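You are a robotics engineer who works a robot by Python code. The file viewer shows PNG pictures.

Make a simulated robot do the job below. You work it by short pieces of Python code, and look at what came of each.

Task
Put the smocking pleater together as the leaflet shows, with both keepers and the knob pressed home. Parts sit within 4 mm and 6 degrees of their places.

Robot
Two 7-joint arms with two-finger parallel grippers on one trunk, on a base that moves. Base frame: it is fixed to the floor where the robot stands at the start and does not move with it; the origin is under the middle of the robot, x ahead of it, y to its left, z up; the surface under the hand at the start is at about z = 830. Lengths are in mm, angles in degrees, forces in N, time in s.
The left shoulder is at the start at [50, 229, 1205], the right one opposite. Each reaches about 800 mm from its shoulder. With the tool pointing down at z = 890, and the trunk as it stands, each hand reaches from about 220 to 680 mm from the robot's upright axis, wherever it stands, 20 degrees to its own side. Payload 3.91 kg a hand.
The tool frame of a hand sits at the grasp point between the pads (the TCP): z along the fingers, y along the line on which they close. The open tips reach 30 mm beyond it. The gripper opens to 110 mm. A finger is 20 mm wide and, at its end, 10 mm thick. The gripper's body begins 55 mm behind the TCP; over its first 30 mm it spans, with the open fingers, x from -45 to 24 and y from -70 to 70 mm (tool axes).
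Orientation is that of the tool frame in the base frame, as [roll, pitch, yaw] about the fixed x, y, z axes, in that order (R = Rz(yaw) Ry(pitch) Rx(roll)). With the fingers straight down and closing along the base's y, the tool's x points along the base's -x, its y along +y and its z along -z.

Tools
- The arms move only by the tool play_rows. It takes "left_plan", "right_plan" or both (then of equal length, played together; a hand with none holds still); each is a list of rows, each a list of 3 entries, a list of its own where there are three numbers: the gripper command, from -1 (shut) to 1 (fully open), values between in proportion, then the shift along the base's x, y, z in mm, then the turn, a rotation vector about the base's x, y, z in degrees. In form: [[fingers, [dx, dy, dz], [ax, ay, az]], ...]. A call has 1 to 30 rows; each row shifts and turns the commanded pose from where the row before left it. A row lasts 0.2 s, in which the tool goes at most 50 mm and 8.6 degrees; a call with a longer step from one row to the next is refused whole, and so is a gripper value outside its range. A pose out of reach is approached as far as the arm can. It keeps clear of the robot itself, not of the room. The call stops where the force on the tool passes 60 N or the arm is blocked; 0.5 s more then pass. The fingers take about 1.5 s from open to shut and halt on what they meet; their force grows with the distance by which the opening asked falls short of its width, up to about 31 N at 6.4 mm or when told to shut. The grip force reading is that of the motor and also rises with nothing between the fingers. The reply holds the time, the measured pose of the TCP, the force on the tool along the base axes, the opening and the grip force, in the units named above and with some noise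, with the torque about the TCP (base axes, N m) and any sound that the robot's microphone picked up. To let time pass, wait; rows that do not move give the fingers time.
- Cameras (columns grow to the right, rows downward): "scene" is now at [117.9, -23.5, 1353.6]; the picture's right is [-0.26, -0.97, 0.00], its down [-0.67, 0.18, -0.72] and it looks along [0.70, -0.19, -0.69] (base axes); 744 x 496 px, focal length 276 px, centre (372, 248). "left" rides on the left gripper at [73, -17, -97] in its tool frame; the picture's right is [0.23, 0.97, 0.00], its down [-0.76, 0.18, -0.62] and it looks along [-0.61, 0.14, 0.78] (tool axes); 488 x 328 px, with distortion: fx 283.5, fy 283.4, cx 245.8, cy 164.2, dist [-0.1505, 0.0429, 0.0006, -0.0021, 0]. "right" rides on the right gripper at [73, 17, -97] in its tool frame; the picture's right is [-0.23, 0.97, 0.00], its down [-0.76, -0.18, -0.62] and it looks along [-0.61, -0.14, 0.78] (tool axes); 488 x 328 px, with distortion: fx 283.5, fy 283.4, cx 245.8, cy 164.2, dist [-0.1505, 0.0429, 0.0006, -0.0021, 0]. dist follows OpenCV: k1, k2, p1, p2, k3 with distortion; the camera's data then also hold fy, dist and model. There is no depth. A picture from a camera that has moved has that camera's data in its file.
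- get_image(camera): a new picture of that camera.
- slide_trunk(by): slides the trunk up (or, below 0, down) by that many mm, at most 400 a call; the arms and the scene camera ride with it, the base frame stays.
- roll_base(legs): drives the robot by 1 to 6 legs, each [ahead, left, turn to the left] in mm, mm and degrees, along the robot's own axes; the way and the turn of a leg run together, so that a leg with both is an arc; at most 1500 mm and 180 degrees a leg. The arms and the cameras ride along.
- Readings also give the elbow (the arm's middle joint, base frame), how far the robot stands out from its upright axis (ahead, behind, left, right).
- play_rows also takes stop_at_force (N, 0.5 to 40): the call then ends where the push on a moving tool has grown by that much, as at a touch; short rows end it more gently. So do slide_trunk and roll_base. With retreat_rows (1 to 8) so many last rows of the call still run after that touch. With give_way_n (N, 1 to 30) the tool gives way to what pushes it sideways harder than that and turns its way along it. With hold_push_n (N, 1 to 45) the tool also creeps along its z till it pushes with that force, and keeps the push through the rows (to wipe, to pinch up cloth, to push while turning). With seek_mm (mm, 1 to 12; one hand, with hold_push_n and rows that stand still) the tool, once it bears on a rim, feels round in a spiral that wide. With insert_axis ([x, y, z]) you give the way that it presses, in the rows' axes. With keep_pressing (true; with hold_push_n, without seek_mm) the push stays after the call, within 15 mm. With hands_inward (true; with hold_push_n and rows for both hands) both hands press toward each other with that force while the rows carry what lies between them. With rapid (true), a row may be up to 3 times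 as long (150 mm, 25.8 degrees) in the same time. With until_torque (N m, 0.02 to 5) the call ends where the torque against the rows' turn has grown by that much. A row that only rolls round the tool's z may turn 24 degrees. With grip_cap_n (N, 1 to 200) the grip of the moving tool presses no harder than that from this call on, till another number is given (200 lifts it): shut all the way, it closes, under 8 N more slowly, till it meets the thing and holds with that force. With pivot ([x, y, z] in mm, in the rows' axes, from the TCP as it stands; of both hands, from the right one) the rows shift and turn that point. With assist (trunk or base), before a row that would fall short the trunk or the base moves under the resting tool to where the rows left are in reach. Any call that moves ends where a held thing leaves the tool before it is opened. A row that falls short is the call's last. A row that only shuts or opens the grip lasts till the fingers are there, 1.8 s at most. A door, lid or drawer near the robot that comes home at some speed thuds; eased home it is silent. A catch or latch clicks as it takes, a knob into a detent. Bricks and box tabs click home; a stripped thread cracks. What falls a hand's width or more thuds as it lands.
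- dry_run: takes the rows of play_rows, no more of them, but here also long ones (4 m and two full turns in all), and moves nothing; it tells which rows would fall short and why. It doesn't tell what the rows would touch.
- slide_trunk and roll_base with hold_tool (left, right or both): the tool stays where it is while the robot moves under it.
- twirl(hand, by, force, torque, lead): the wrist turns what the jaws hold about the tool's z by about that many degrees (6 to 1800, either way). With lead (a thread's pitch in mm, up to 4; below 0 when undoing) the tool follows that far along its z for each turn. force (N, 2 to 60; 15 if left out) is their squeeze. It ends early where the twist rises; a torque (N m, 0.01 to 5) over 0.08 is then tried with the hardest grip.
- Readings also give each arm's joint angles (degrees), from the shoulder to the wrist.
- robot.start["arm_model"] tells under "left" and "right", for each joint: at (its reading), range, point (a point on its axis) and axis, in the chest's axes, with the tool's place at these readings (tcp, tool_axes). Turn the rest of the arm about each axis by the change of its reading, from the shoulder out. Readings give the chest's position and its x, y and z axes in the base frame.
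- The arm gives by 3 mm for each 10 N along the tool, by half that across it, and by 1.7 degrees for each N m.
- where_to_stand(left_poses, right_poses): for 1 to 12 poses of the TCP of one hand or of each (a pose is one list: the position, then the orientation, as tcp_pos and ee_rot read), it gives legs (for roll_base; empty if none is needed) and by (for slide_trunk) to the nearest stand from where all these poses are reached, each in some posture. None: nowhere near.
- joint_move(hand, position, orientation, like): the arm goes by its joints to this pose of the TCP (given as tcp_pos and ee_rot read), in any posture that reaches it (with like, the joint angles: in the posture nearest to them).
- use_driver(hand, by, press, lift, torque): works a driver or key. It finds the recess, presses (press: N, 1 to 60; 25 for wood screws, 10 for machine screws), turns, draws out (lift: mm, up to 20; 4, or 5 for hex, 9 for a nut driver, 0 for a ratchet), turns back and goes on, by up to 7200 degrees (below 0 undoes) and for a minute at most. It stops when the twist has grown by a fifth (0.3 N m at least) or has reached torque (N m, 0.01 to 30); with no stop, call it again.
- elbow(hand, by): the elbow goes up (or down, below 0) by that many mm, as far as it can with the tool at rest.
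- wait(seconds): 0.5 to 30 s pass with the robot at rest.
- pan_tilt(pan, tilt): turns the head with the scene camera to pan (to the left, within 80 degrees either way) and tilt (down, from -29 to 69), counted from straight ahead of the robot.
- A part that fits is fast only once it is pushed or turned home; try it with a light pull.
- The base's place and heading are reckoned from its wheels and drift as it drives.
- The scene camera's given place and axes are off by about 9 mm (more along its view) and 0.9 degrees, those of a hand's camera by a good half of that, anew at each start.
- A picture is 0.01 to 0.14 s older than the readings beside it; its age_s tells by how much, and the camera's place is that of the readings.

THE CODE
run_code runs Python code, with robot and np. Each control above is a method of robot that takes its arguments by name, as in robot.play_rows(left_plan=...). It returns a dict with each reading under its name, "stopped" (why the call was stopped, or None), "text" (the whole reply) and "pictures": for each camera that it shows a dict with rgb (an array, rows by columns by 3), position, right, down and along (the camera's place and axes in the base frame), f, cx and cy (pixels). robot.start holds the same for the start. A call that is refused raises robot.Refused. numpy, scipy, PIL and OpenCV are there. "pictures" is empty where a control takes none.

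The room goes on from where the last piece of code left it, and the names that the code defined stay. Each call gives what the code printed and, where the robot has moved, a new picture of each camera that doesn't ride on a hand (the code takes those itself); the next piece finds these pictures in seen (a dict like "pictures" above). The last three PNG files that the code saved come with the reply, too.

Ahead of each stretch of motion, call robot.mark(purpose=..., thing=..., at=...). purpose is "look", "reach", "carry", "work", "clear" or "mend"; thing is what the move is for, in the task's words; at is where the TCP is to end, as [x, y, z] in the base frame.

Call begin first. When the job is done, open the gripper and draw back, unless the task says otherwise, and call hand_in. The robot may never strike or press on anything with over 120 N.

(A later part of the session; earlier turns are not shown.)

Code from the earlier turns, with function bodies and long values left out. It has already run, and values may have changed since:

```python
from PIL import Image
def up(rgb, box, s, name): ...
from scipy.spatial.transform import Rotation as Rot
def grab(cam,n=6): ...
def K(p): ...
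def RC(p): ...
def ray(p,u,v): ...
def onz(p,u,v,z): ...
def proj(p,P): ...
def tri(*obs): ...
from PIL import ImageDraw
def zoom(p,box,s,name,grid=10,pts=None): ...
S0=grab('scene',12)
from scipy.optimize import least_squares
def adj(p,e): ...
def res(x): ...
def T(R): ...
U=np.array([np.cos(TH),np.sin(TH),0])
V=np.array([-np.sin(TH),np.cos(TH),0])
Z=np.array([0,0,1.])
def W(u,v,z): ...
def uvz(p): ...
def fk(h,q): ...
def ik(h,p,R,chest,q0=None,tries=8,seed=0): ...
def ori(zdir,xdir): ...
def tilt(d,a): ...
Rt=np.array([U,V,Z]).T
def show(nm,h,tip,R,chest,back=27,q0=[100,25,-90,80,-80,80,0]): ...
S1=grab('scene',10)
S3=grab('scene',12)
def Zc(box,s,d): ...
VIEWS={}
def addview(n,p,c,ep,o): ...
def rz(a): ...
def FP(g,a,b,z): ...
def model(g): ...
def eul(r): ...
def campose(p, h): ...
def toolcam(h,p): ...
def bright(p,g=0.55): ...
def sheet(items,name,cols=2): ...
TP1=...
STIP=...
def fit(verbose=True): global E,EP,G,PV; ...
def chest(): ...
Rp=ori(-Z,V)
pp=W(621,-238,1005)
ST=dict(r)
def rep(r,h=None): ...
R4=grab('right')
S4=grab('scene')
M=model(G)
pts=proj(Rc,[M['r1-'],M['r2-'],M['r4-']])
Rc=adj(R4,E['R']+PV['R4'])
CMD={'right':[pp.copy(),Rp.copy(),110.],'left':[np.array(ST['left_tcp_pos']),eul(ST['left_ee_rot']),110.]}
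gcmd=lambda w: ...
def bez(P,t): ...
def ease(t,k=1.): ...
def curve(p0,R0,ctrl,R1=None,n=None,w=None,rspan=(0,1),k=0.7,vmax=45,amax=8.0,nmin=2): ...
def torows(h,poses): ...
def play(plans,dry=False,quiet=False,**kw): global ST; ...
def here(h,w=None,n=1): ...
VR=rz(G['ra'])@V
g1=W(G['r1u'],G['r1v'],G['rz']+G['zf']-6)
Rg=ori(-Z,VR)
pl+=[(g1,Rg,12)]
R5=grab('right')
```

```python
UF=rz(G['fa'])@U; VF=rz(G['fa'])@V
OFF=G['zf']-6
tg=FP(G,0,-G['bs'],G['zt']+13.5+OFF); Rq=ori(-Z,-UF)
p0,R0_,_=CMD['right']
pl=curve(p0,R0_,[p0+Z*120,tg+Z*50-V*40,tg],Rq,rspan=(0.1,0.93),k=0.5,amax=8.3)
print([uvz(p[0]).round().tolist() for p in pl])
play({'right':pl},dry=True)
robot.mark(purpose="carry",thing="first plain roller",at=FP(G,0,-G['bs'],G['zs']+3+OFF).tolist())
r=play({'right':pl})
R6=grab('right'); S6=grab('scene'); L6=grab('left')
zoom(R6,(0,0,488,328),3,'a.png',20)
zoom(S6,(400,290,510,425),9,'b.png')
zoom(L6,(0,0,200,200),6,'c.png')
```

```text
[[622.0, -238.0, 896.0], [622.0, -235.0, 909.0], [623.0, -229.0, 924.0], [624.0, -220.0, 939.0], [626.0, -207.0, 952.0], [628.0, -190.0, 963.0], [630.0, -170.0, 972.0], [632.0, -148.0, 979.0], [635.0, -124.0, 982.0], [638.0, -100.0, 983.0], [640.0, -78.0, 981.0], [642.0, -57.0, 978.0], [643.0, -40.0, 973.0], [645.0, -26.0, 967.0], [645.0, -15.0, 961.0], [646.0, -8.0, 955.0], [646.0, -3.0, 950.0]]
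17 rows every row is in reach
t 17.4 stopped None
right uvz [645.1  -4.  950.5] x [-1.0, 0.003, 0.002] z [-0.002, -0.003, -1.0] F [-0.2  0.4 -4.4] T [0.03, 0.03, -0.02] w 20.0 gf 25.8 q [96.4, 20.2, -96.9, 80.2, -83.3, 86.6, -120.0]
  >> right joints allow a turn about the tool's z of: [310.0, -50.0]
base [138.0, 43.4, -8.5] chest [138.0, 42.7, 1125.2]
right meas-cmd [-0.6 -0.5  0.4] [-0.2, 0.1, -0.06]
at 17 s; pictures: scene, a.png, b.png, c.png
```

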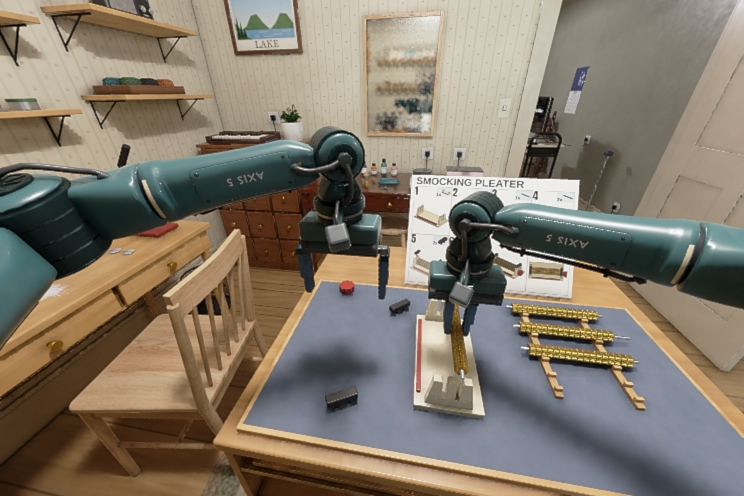

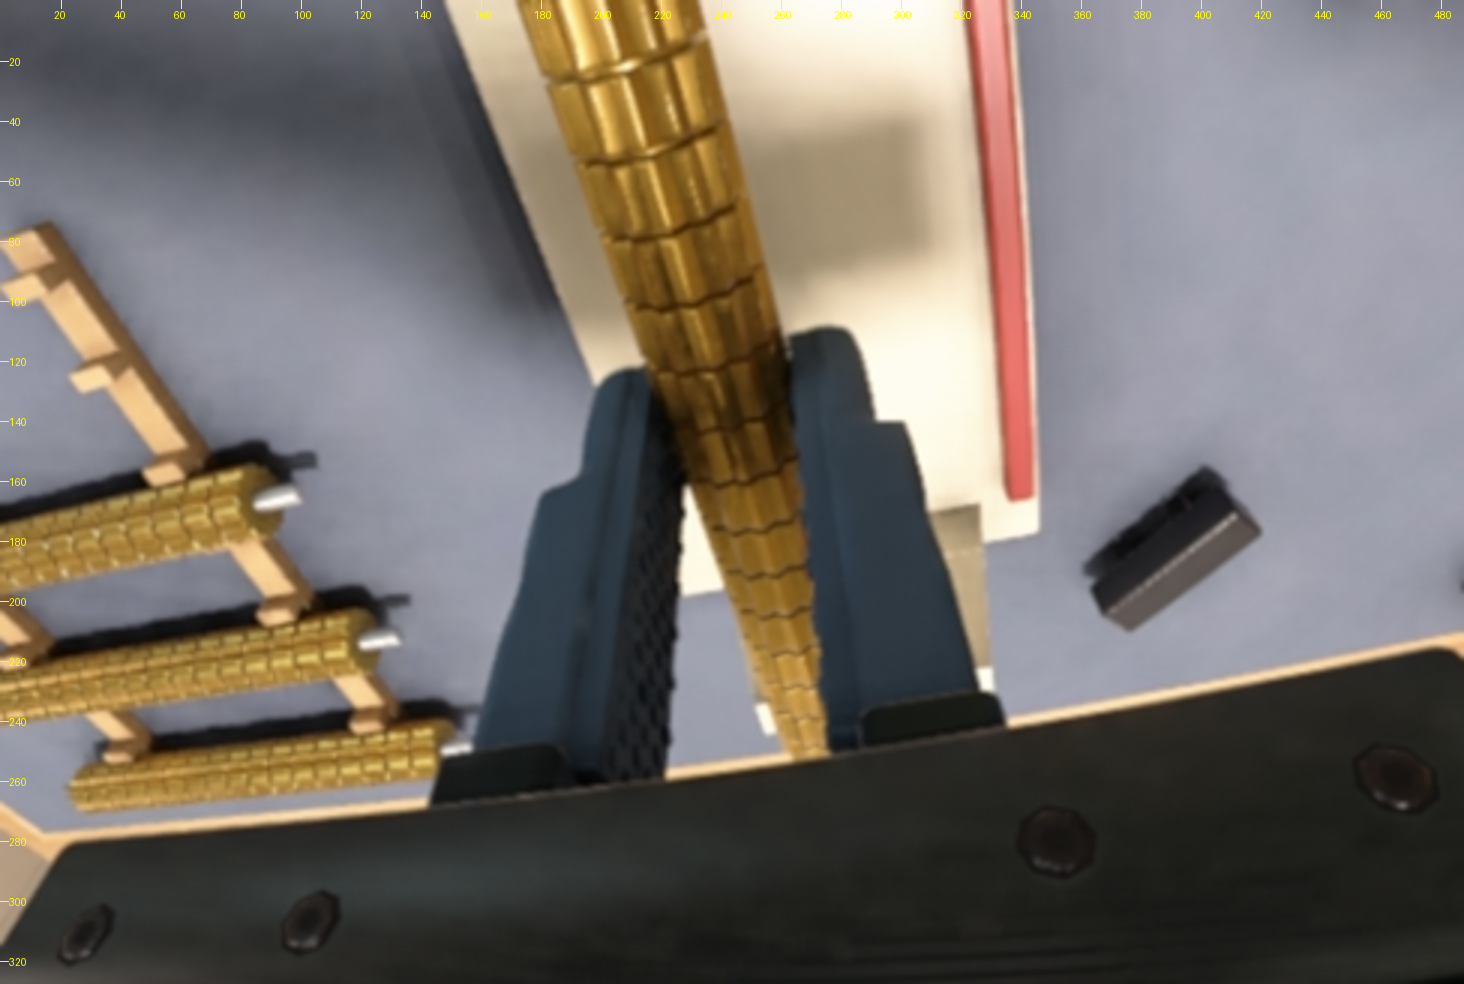

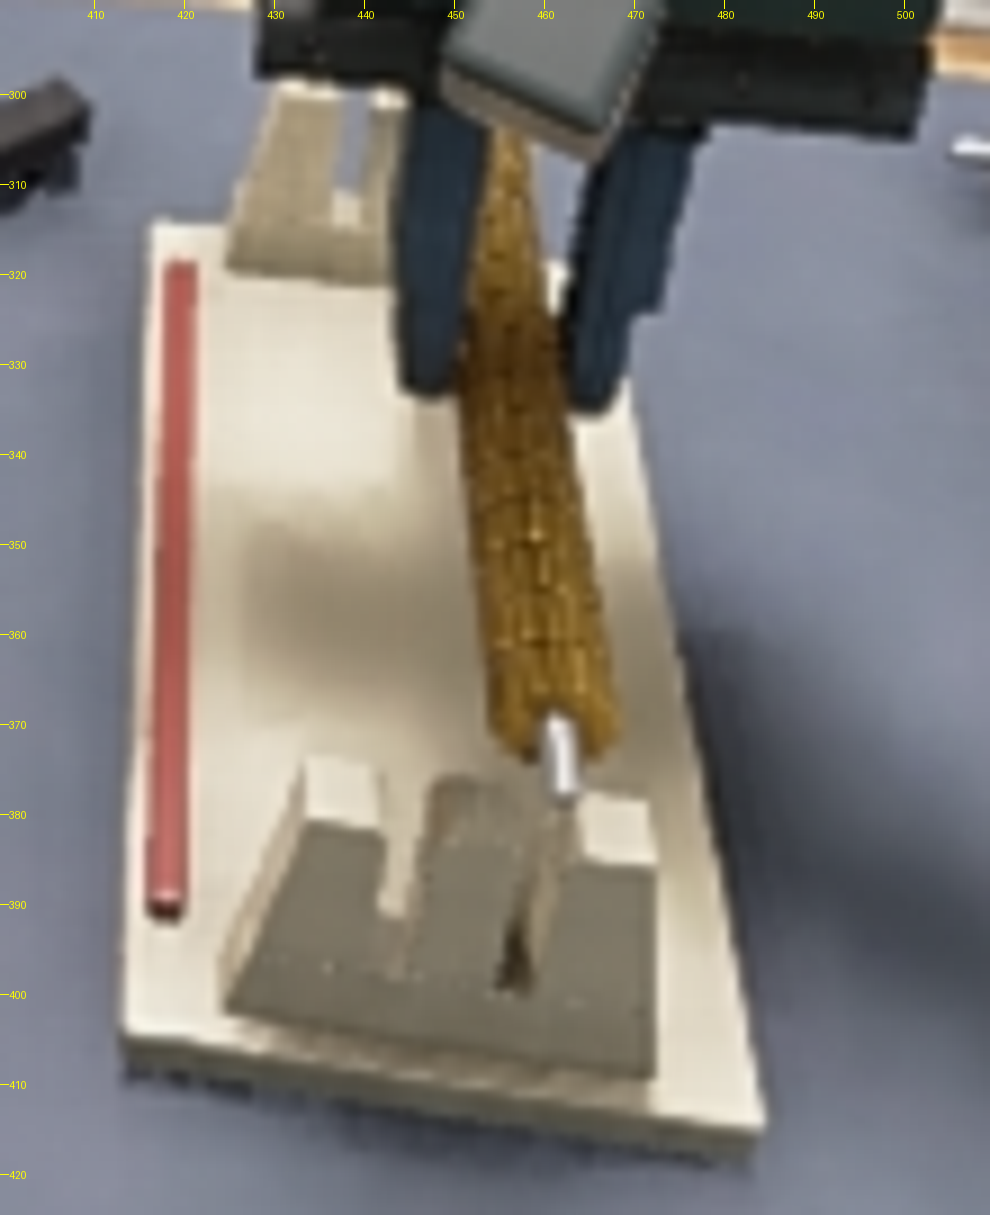

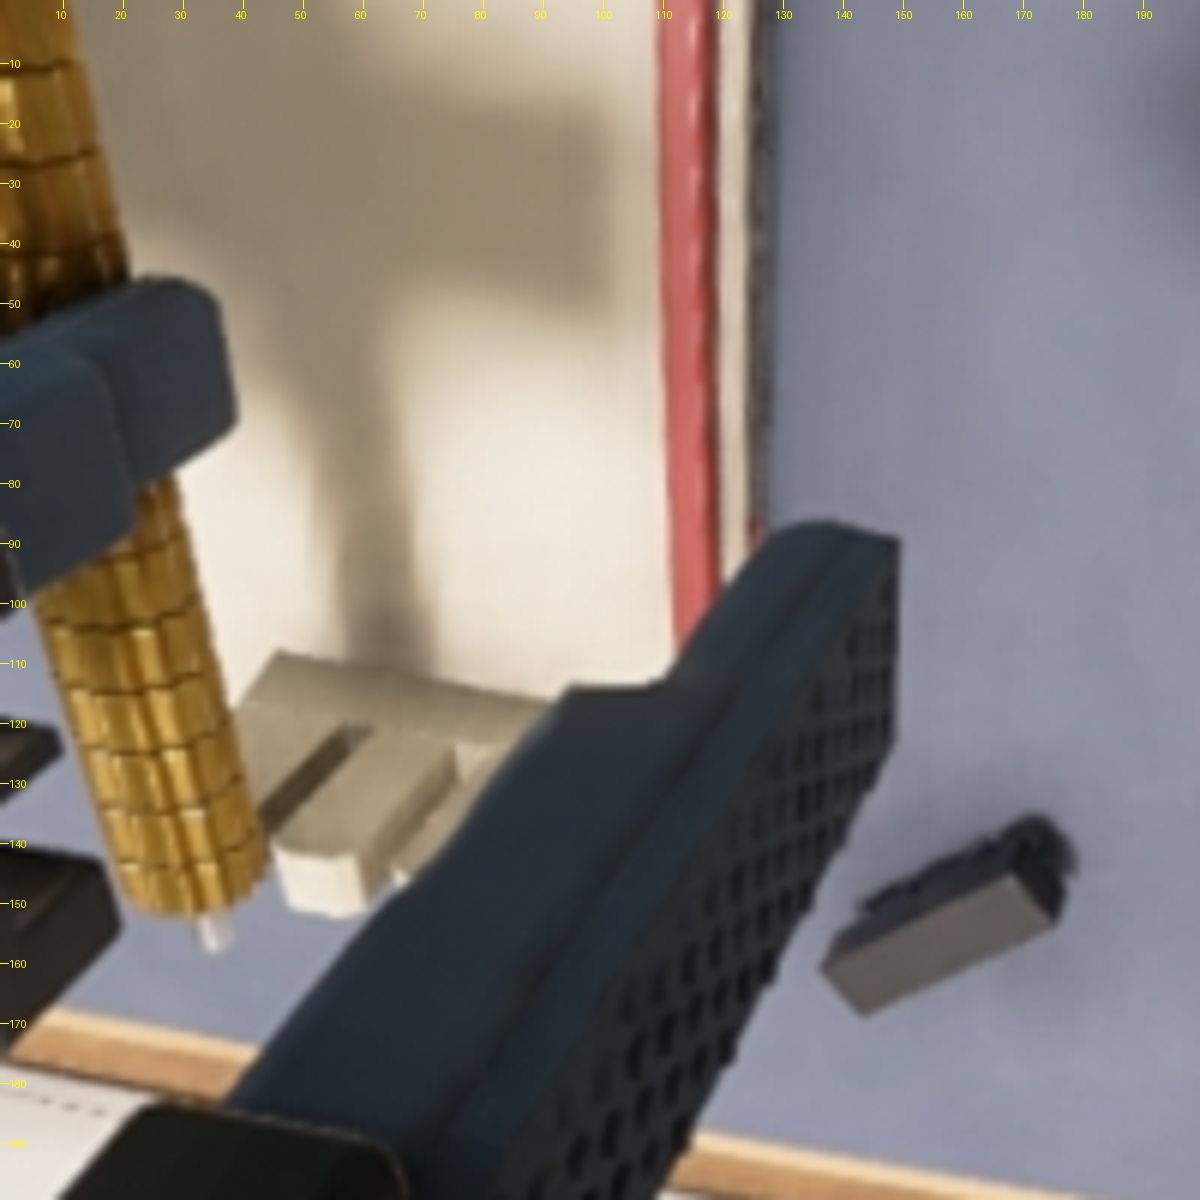

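```python
def localize(p,c,o,sig=(.7,.08)):
    """small pose correction of one picture from known model points"""
    M=model(G); X=np.array([M[k] for k in o]); uv=np.array(list(o.values()))
    s=least_squares(lambda e:np.r_[((proj(adj(p,E[c]+e),X)-uv)/.4).ravel(),e/np.repeat(sig,3)],np.zeros(6))
    return adj(p,E[c]+s.x)
def overlay(p,box,s,name,lines,grid=10):
    zoom(p,box,s,name,grid); im=Image.open(name); d=ImageDraw.Draw(im)
    for L,col in lines:
        uv=(proj(p,L)+.5-box[:2])*s
        if len(uv)==1: d.ellipse([*(uv[0]-2),*(uv[0]+2)],fill=col)
        else: d.line([tuple(x) for x in uv],fill=col,width=1)
    im.save(name)
def circ(c,ax,r):
    ax=ax/np.linalg.norm(ax); a=np.cross(ax,[0.3,0.2,1]); a/=np.linalg.norm(a); b=np.cross(ax,a)
    return [c+r*(a*np.cos(t)+b*np.sin(t)) for t in np.linspace(0,2*np.pi,33)]
def rollerlines(c,ax,hl=87.5,l1=100.2,l2=100.2):
    return [(circ(c+ax*hl,ax,10.5),(0,255,0)),(circ(c-ax*hl,ax,10.5),(0,255,0)),(circ(c+ax*l1,ax,3),(255,0,255)),(circ(c-ax*l2,ax,3),(255,0,255))]
def framelines():
    M=model(G); out=[]
    for e,sa in (('N',-1),('F',1)):
        for io in 'io':
            a=sa*G['a'+io]; g=G
            pts=[(g['bb'],g['zb']),(g['bt'],g['zt']),(g['bs']+g['ws'],g['zt']),(g['bs']+g['ws'],g['zs']),(g['bs']-g['ws'],g['zs']),(g['bs']-g['ws'],g['zt'])]
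            pts=pts+[(-b,z) for b,z in pts[::-1]]
            if (e,io) in(('N','o'),('F','i')): out.append(([FP(G,a,b,z) for b,z in pts],(0,255,255)))
    out.append(([M[k] for k in('bNL','bNR','bFR','bFL','bNL')],(0,255,255)))
    return out
c=np.array(ST['right_tcp_pos'])-Z*OFF
ln=rollerlines(c,UF)+framelines()
overlay(adj(S6,E['S']),(415,350,490,420),14,'a.png',ln)
overlay(adj(L6,E['L']),(5,95,95,170),13,'b.png',ln)
sheet([(R6,(300,155,360,240),8),(R6,(350,145,425,215),8),(R6,(70,145,145,225),8),(R6,(225,185,290,260),8)],'c.png')
```

```text
at 17 s; pictures: a.png, b.png, c.png
```

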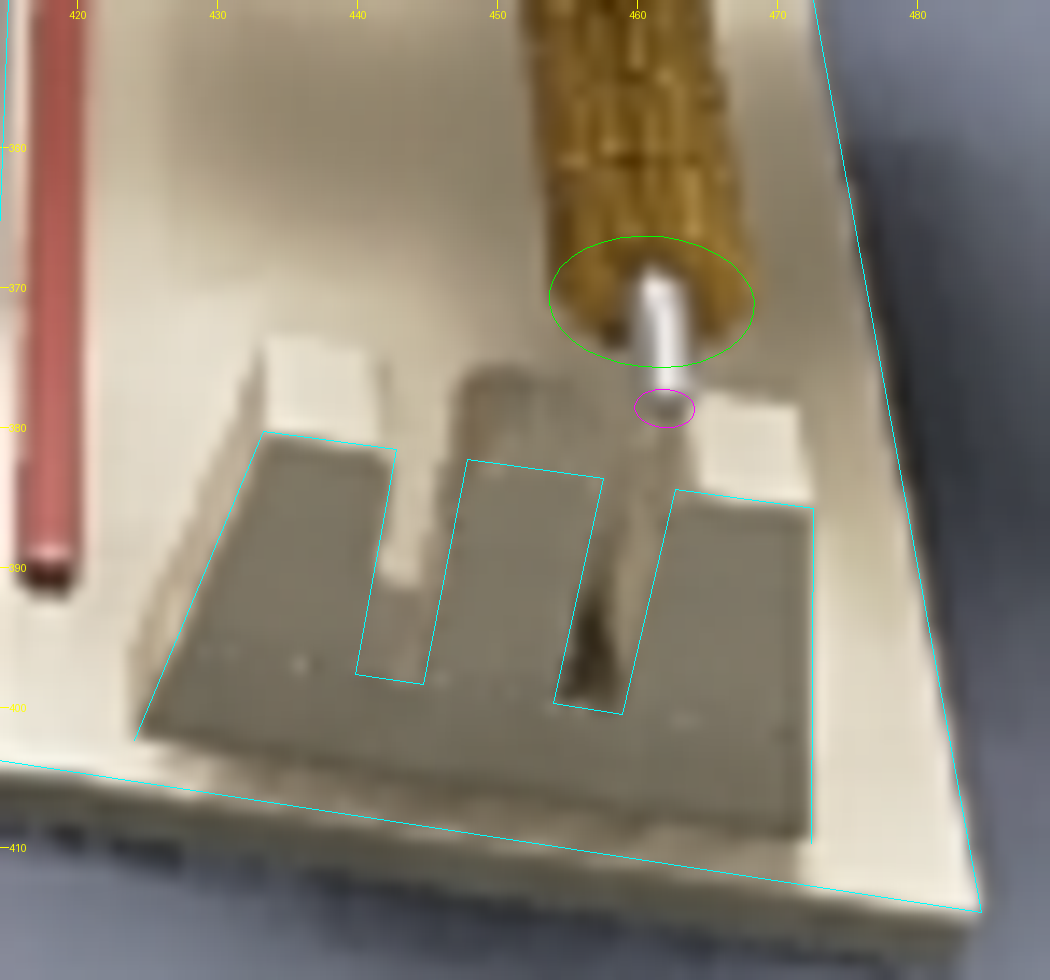

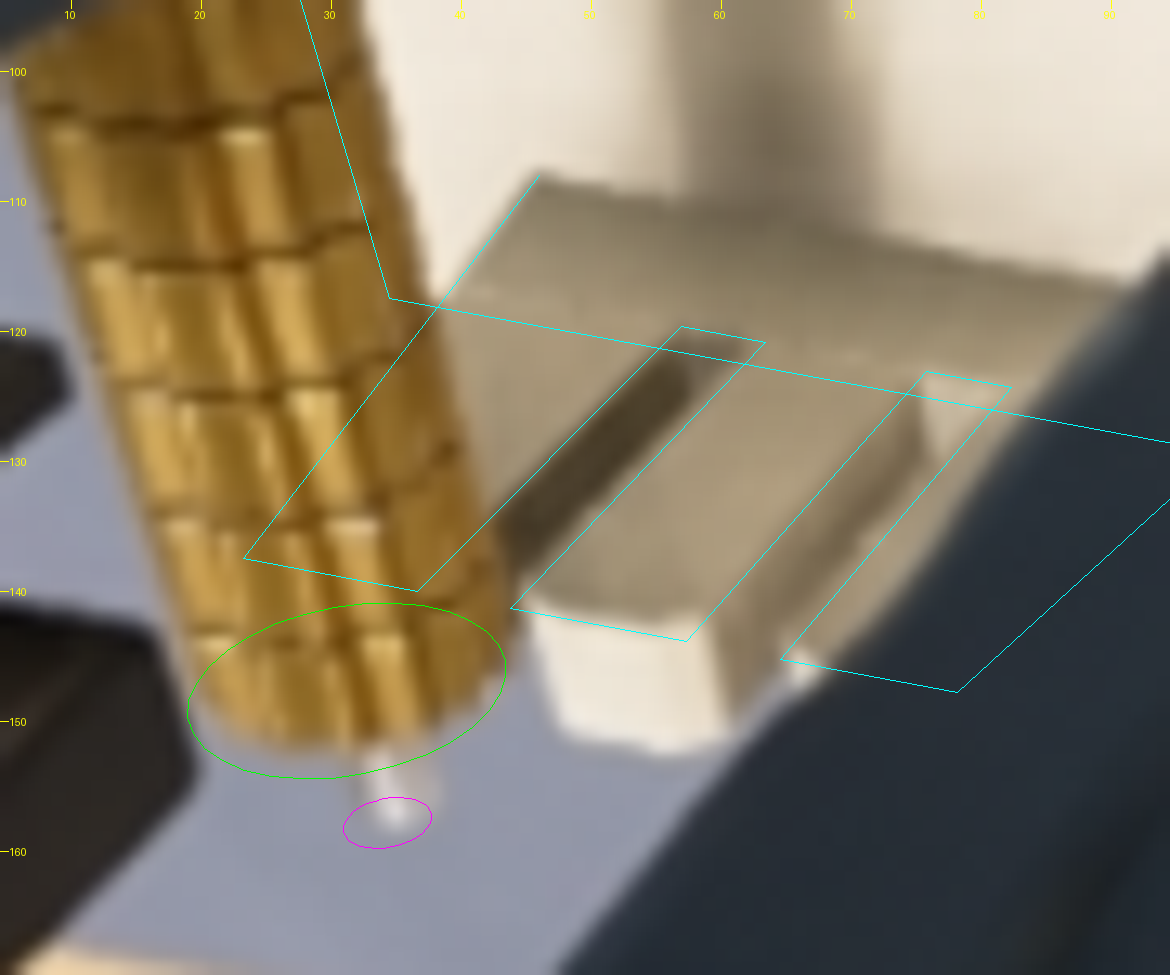

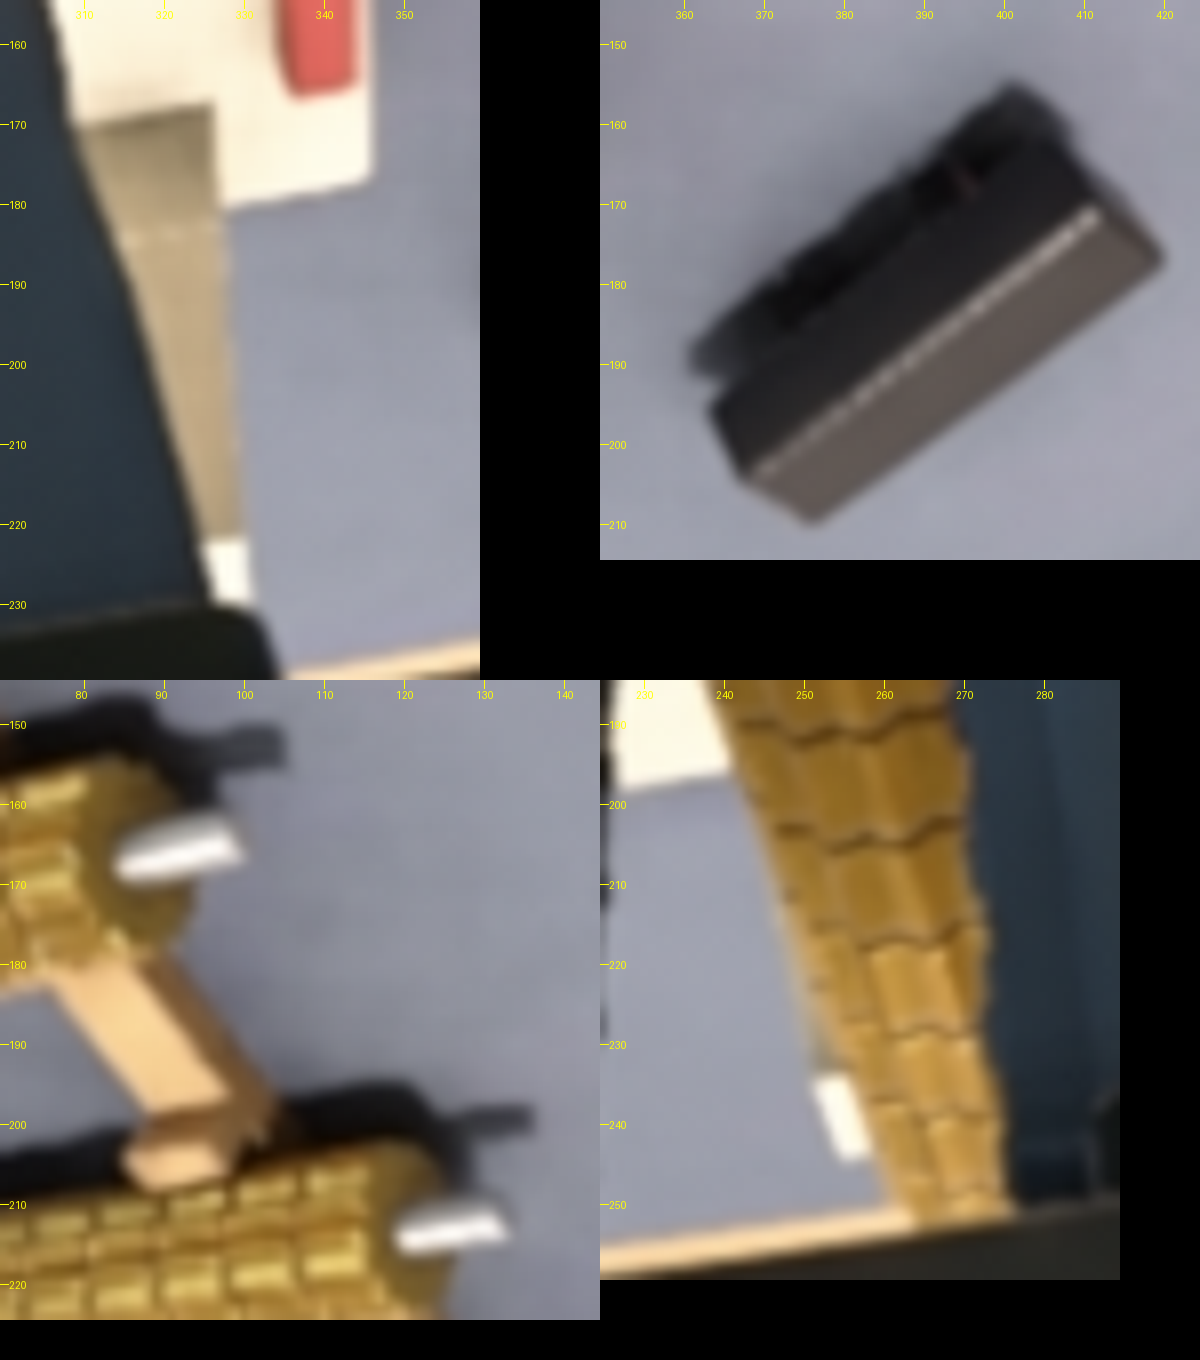

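```python
addview('R6',R6,'R',1,{**Zc((300,155),8,{'bFL':(371,181),'FibL':(214,101),'FitL':(246,540)}),**Zc((350,145),8,{'kBnr':(140,484),'kBfr':(212,526),'kBfl':(568,261),'kBnl':(495,208)}),
 **Zc((70,145),8,{'r2+':(232,158),'r3+':(500,541)}),**Zc((225,185),8,{'FitR':(213,396),'FotR':(238,481)})})
fit()
OFF=19.2
tg=FP(G,0,-G['bs'],G['zs']+3+OFF-2.5); print(uvz(tg),uvz(CMD['right'][0]))
p0,R0_,_=CMD['right']
top=tg.copy(); top[2]=p0[2]-4
pl=[(top,R0_,None)]+[(top+(tg-top)*i/10,R0_,None) for i in range(1,11)]
r=play({'right':pl},stop_at_force=6)
R7=grab('right'); S7=grab('scene'); L7=grab('left')
c=np.array(ST['right_tcp_pos'])-Z*OFF
ln=rollerlines(c,UF,85.5)+framelines()
overlay(adj(S7,E['S']),(415,350,490,420),14,'a.png',ln)
overlay(adj(L7,E['L']),(5,85,95,160),13,'b.png',ln)
zoom(R7,(0,0,488,328),2,'c.png',20)
```

```text
cost 116.31641992324955 552
fu 645.9(0.6), fv 7.2(0.3), fa -0.2(0.1), La 104.8(0.3), b0 -54.9(0.2), b1 54.9(0.2), zb 859.7(2.0), ai 88.5(0.2), ao 99.9(0.2), zt 917.4(2.0), bt 28.3(0.1), bb 37.5(0.1), bs 10.7(0.2), ws 3.7(0.2), zs 878.0(2.0), r1u 621.5(0.5), r1v -238.2(0.5), r2u 681.5(0.6), r2v -238.1(0.5), r3u 741.6(0.7), r3v -238.7(0.6), r4u 802.0(0.9), r4v -238.4(0.6), ra -0.5(0.1), rz 864.9(2.0), rl 100.1(0.2), rl2 119.6(0.6), kAu 533.1(0.6), kAv 178.8(0.5), kAa 28.8(0.5), kBu 770.3(1.0), kBv 102.0(0.4), kBa 41.3(0.4), kl 25.1(0.1), kw 6.8(0.1), kz 868.5(2.1), nu 826.7(4.5), nv 242.5(1.5), nz 866.2(4.0), xf 9.5(0.1), yf 55.6(0.2), zf 25.2(1.8)
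{'S': [1.6, -0.75, 10.36, -0.25, -0.36, 0.49], 'L': [-5.71, -0.14, -1.43, -0.4, -0.49, 0.07], 'R': [0.73, -2.35, 3.57, -0.17, -0.08, 0.51]} [-0.03, -0.71, -0.09]
L tips [ 0.1  0.  -0.2 -0.3  0.1  0.2 -0.3  0.1]
R tips [-0.2 -0.1  0.1 -0.5  0.   0.1  0.1  0.2]
S0 [-0.06, -0.09, -0.27, 0.03, 0.03, -0.0] {}
L0 [0.0, -0.12, 0.03, 0.02, -0.03, -0.03] {'bNL': [-1.1, 0.7]}
R0 [-0.0, 0.04, 0.26, -0.01, 0.0, -0.01] {'FitR': [1.1, 0.6]}
S3 [0.21, -0.04, 0.06, 0.01, -0.01, 0.02] {}
S1 [-0.2, -0.13, -0.11, -0.02, -0.02, 0.02] {}
S2 [0.14, 0.17, 0.32, 0.02, 0.0, -0.01] {}
R3 [-0.1, -0.07, -0.22, 0.01, -0.02, 0.0] {}
L3 [1.04, 0.27, 0.04, -0.04, 0.08, -0.0] {}
R4 [-0.33, 0.43, 0.09, -0.04, -0.03, -0.0] {}
S4 [-0.05, 0.07, 0.07, -0.04, -0.0, -0.02] {'R4(1, -1)': [-0.1, -1.0]}
R6 [0.19, 0.06, 0.06, 0.0, 0.04, -0.04] {'FitR': [-0.4, 1.0]}
[645.8  -3.5 897.7] [645.7  -3.5 950.1]
t 20.6 stopped stopped in row 11 (right hand): the force on the tool changed by as much as was asked; the commanded pose now lies on the row's line, as far along as the tool got
right uvz [643.8  -3.5 900.8] x [-1.0, 0.005, 0.002] z [-0.002, -0.003, -1.0] F [-1.1 -0.1 -2.2] T [-0.0, -0.05, -0.06] w 20.0 gf 25.0 q [91.8, 19.8, -99.0, 79.8, -86.8, 82.2, -119.7]
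  >> right joints allow a turn about the tool's z of: [290.0, -50.0]
  >> stopped in row 11 (right hand): the force on the tool changed by as much as was asked; the commanded pose now lies on the row's line, as far along as the tool got
base [138.0, 43.4, -8.5] chest [137.8, 42.7, 1125.2]
right meas-cmd [-2.   0.   3.1] [-0.2, 0.1, -0.16]
at 21 s; pictures: scene, a.png, b.png, c.png
```

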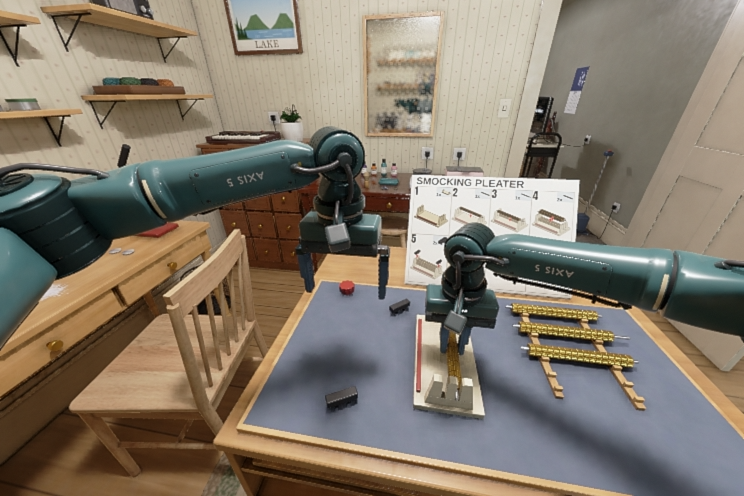

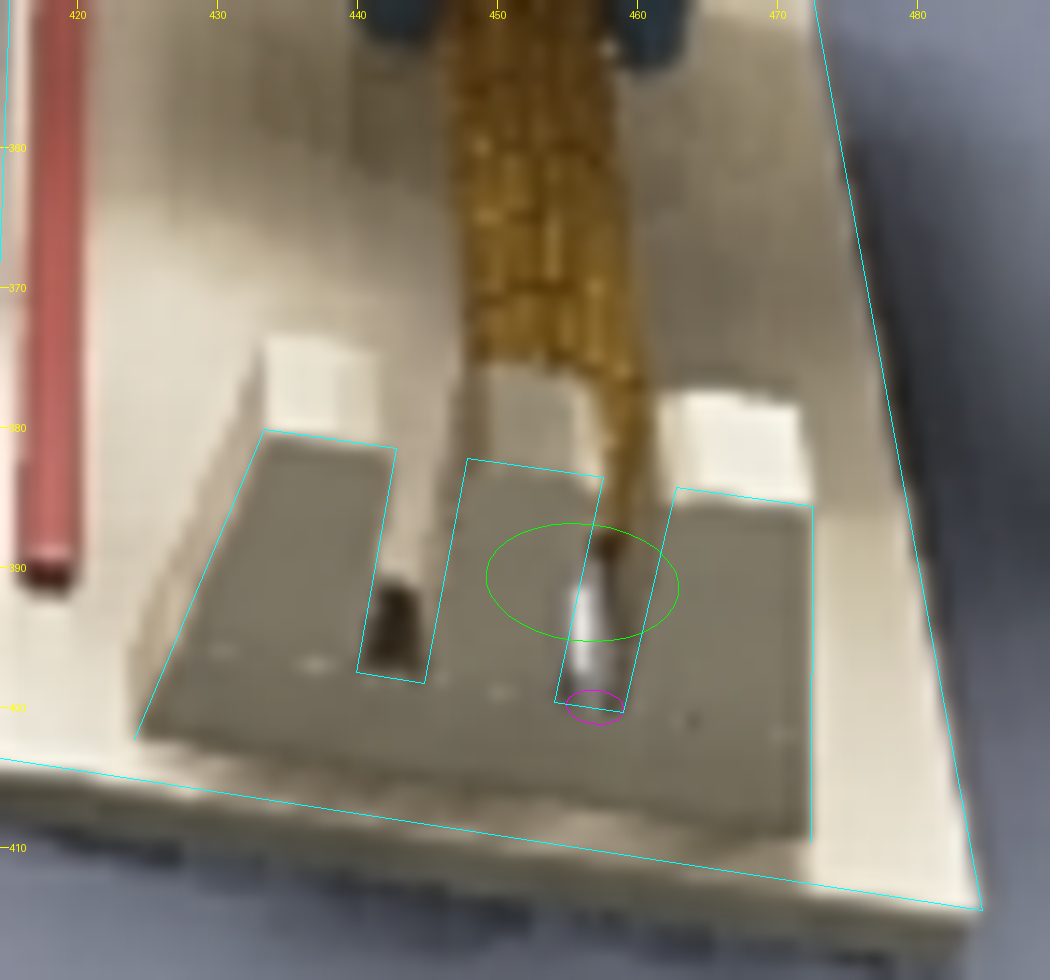

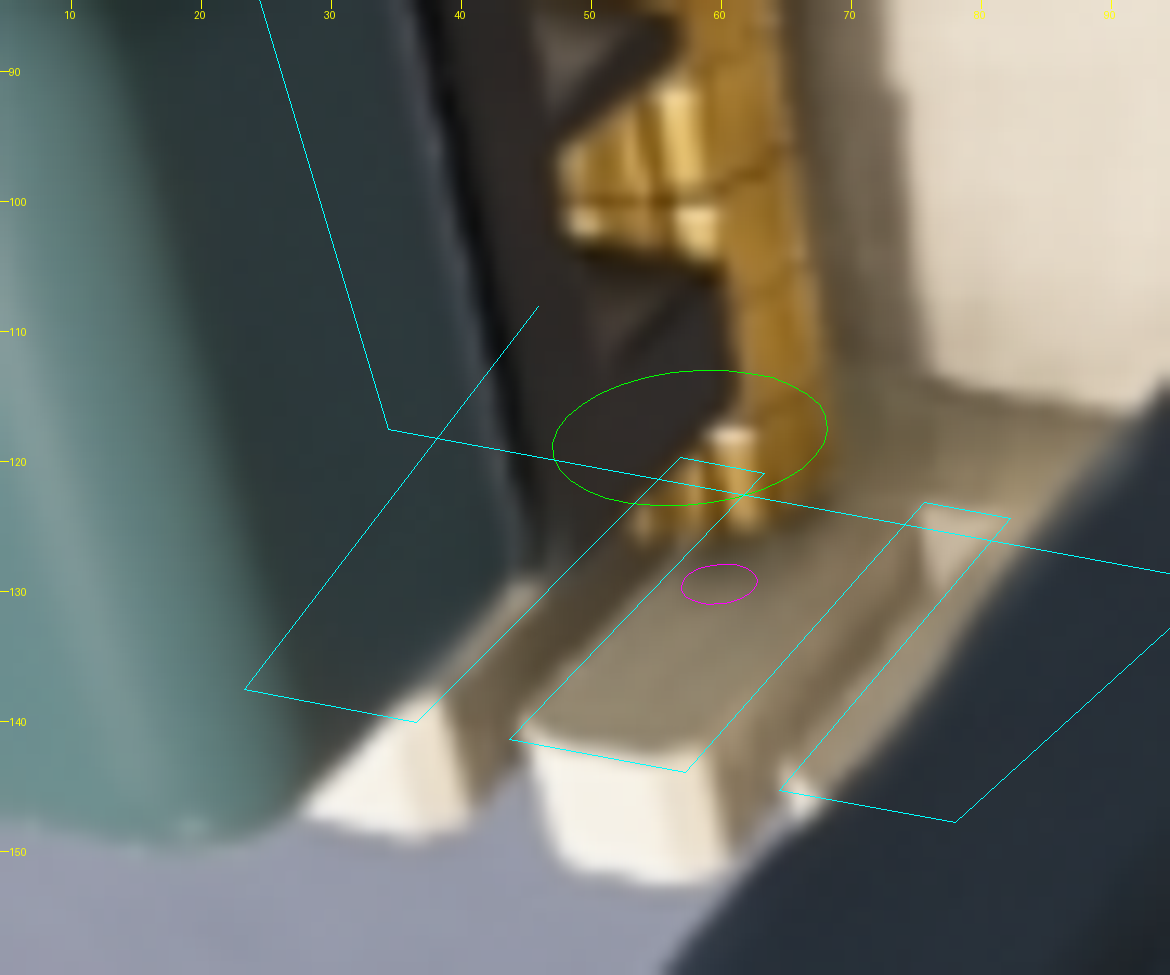

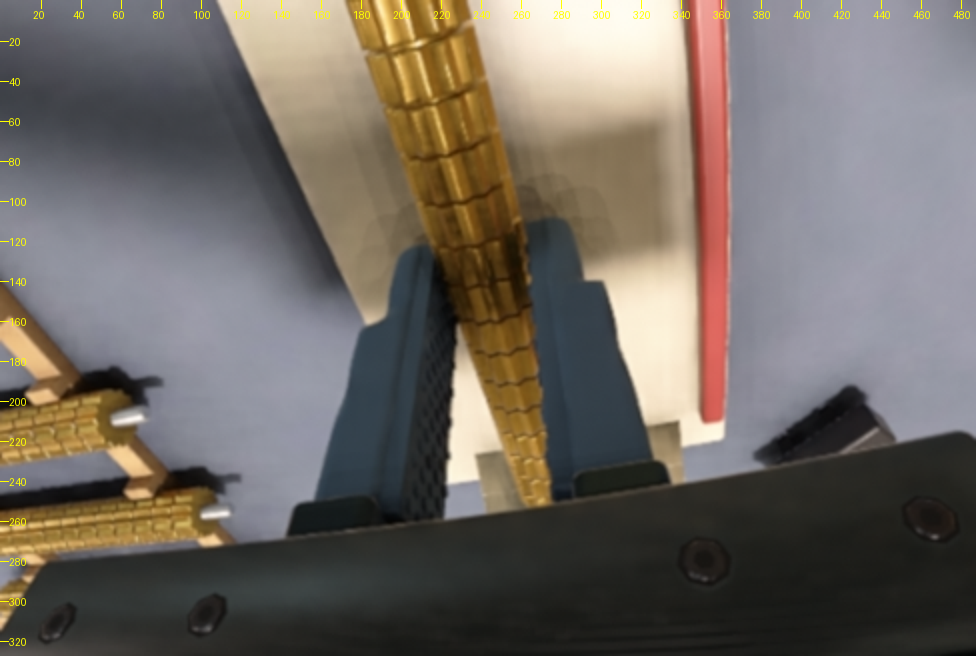

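```python
CMD['right'][0]=np.array([*tg[:2],900.8]); CMD['right'][1]=Rq.copy()
UF=rz(G['fa'])@U; VF=rz(G['fa'])@V; VR=rz(G['ra'])@V; UR=rz(G['ra'])@U
ZL=881.8
OF2=G['zf']-4.5
R3g=ori(tilt(UR,6),VR); g3=W(G['r3u'],G['r3v'],G['rz'])-R3g[:,2]*OF2
p0,R0_,_=CMD['right']
pl3=[(p0,R0_,38)]+curve(p0,R0_,[p0+Z*130,g3-R3g[:,2]*140,g3],R3g,rspan=(0.1,0.88),k=0.5,amax=8.4,w=38)+[(g3,R3g,12)]
print([uvz(p[0]).round().tolist() for p in pl3])
play({'right':pl3},dry=True)
R3p=ori(tilt(-VF,41),UF); t3=FP(G,0,G['bs'],ZL)-R3p[:,2]*OF2
for dz in (0,50):
    print(ik('right',t3+Z*dz,R3p,chest(),[92,-16,-115,45,-92,109,56],1)[0])
print('chair',[uvz(x) for x in [tri((adj(S0,E['S']),127,197),(adj(S1,E['S']),55,195),(adj(S3,E['S']),236,230))[0]]])
```

```text
[[646.0, -3.0, 901.0], [646.0, -4.0, 913.0], [647.0, -7.0, 927.0], [649.0, -13.0, 942.0], [652.0, -22.0, 956.0], [657.0, -36.0, 970.0], [663.0, -53.0, 981.0], [670.0, -74.0, 989.0], [678.0, -97.0, 993.0], [687.0, -121.0, 994.0], [696.0, -145.0, 991.0], [705.0, -168.0, 984.0], [713.0, -189.0, 974.0], [721.0, -206.0, 961.0], [727.0, -220.0, 946.0], [732.0, -229.0, 930.0], [735.0, -235.0, 914.0], [738.0, -238.0, 899.0], [739.0, -239.0, 885.0], [739.0, -239.0, 885.0]]
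20 rows every row is in reach
(0.0, array([  92.,  -13., -116.,   49.,  -91.,  107.,   59.]), array([ 462., -150., 1128.]))
(0.0, array([ 100.,  -12., -118.,   52.,  -84.,  109.,   58.]), array([ 459., -152., 1167.]))
chair [array([ 290.4,   96.8, 1262.3])]
at 21 s; pictures: scene
```

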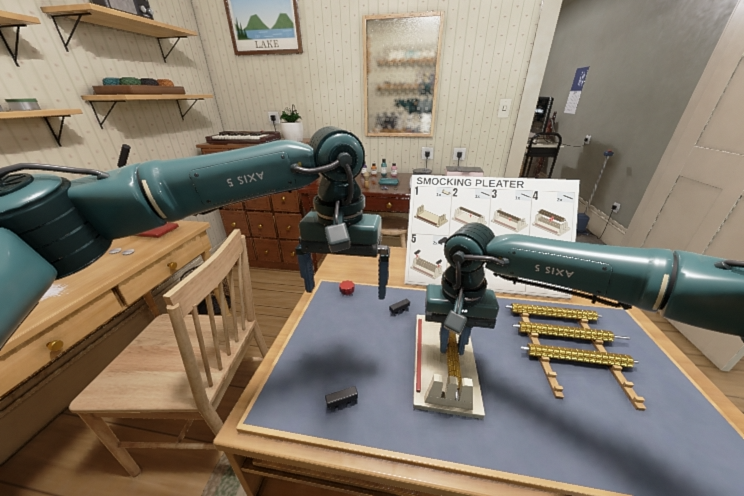

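```python
robot.mark(purpose="clear",thing="first plain roller",at=CMD['right'][0].tolist())
r=play({'right':pl3[:1]},quiet=True); print(r['right_gripper_width'],r['right_contact_force'],r['stopped'])
robot.mark(purpose="reach",thing="long-shaft roller",at=g3.tolist())
r=play({'right':pl3[1:]})
R8=grab('right'); S8=grab('scene'); L8=grab('left')
zoom(R8,(0,0,488,328),3,'a.png',20)
ln=rollerlines(FP(G,0,-G['bs'],ZL),UF,85.5)+framelines()
overlay(adj(S8,E['S']),(405,290,495,420),9,'b.png',ln)
overlay(adj(L8,E['L']),(5,85,95,160),13,'c.png',ln)
```

```text
37.9 [-0.3, 0.3, -0.1] None
t 26.4 stopped None
right uvz [ 739.8 -237.7  883.9] x [0.01, 1.0, -0.003] z [0.103, -0.005, -0.995] F [-0.8  1.1 -0.4] T [0.0, -0.01, 0.0] w 19.8 gf 24.3 q [89.8, 37.5, -100.7, 61.1, -87.5, 75.2, -65.4]
  >> right joints allow a turn about the tool's z of: [240.0, -100.0]
base [138.0, 43.4, -8.5] chest [137.7, 42.8, 1124.8]
right meas-cmd [ 0.3  0.9 -1.6] [-0.2, 0.1, -0.15]
at 26 s; pictures: scene, a.png, b.png, c.png
```

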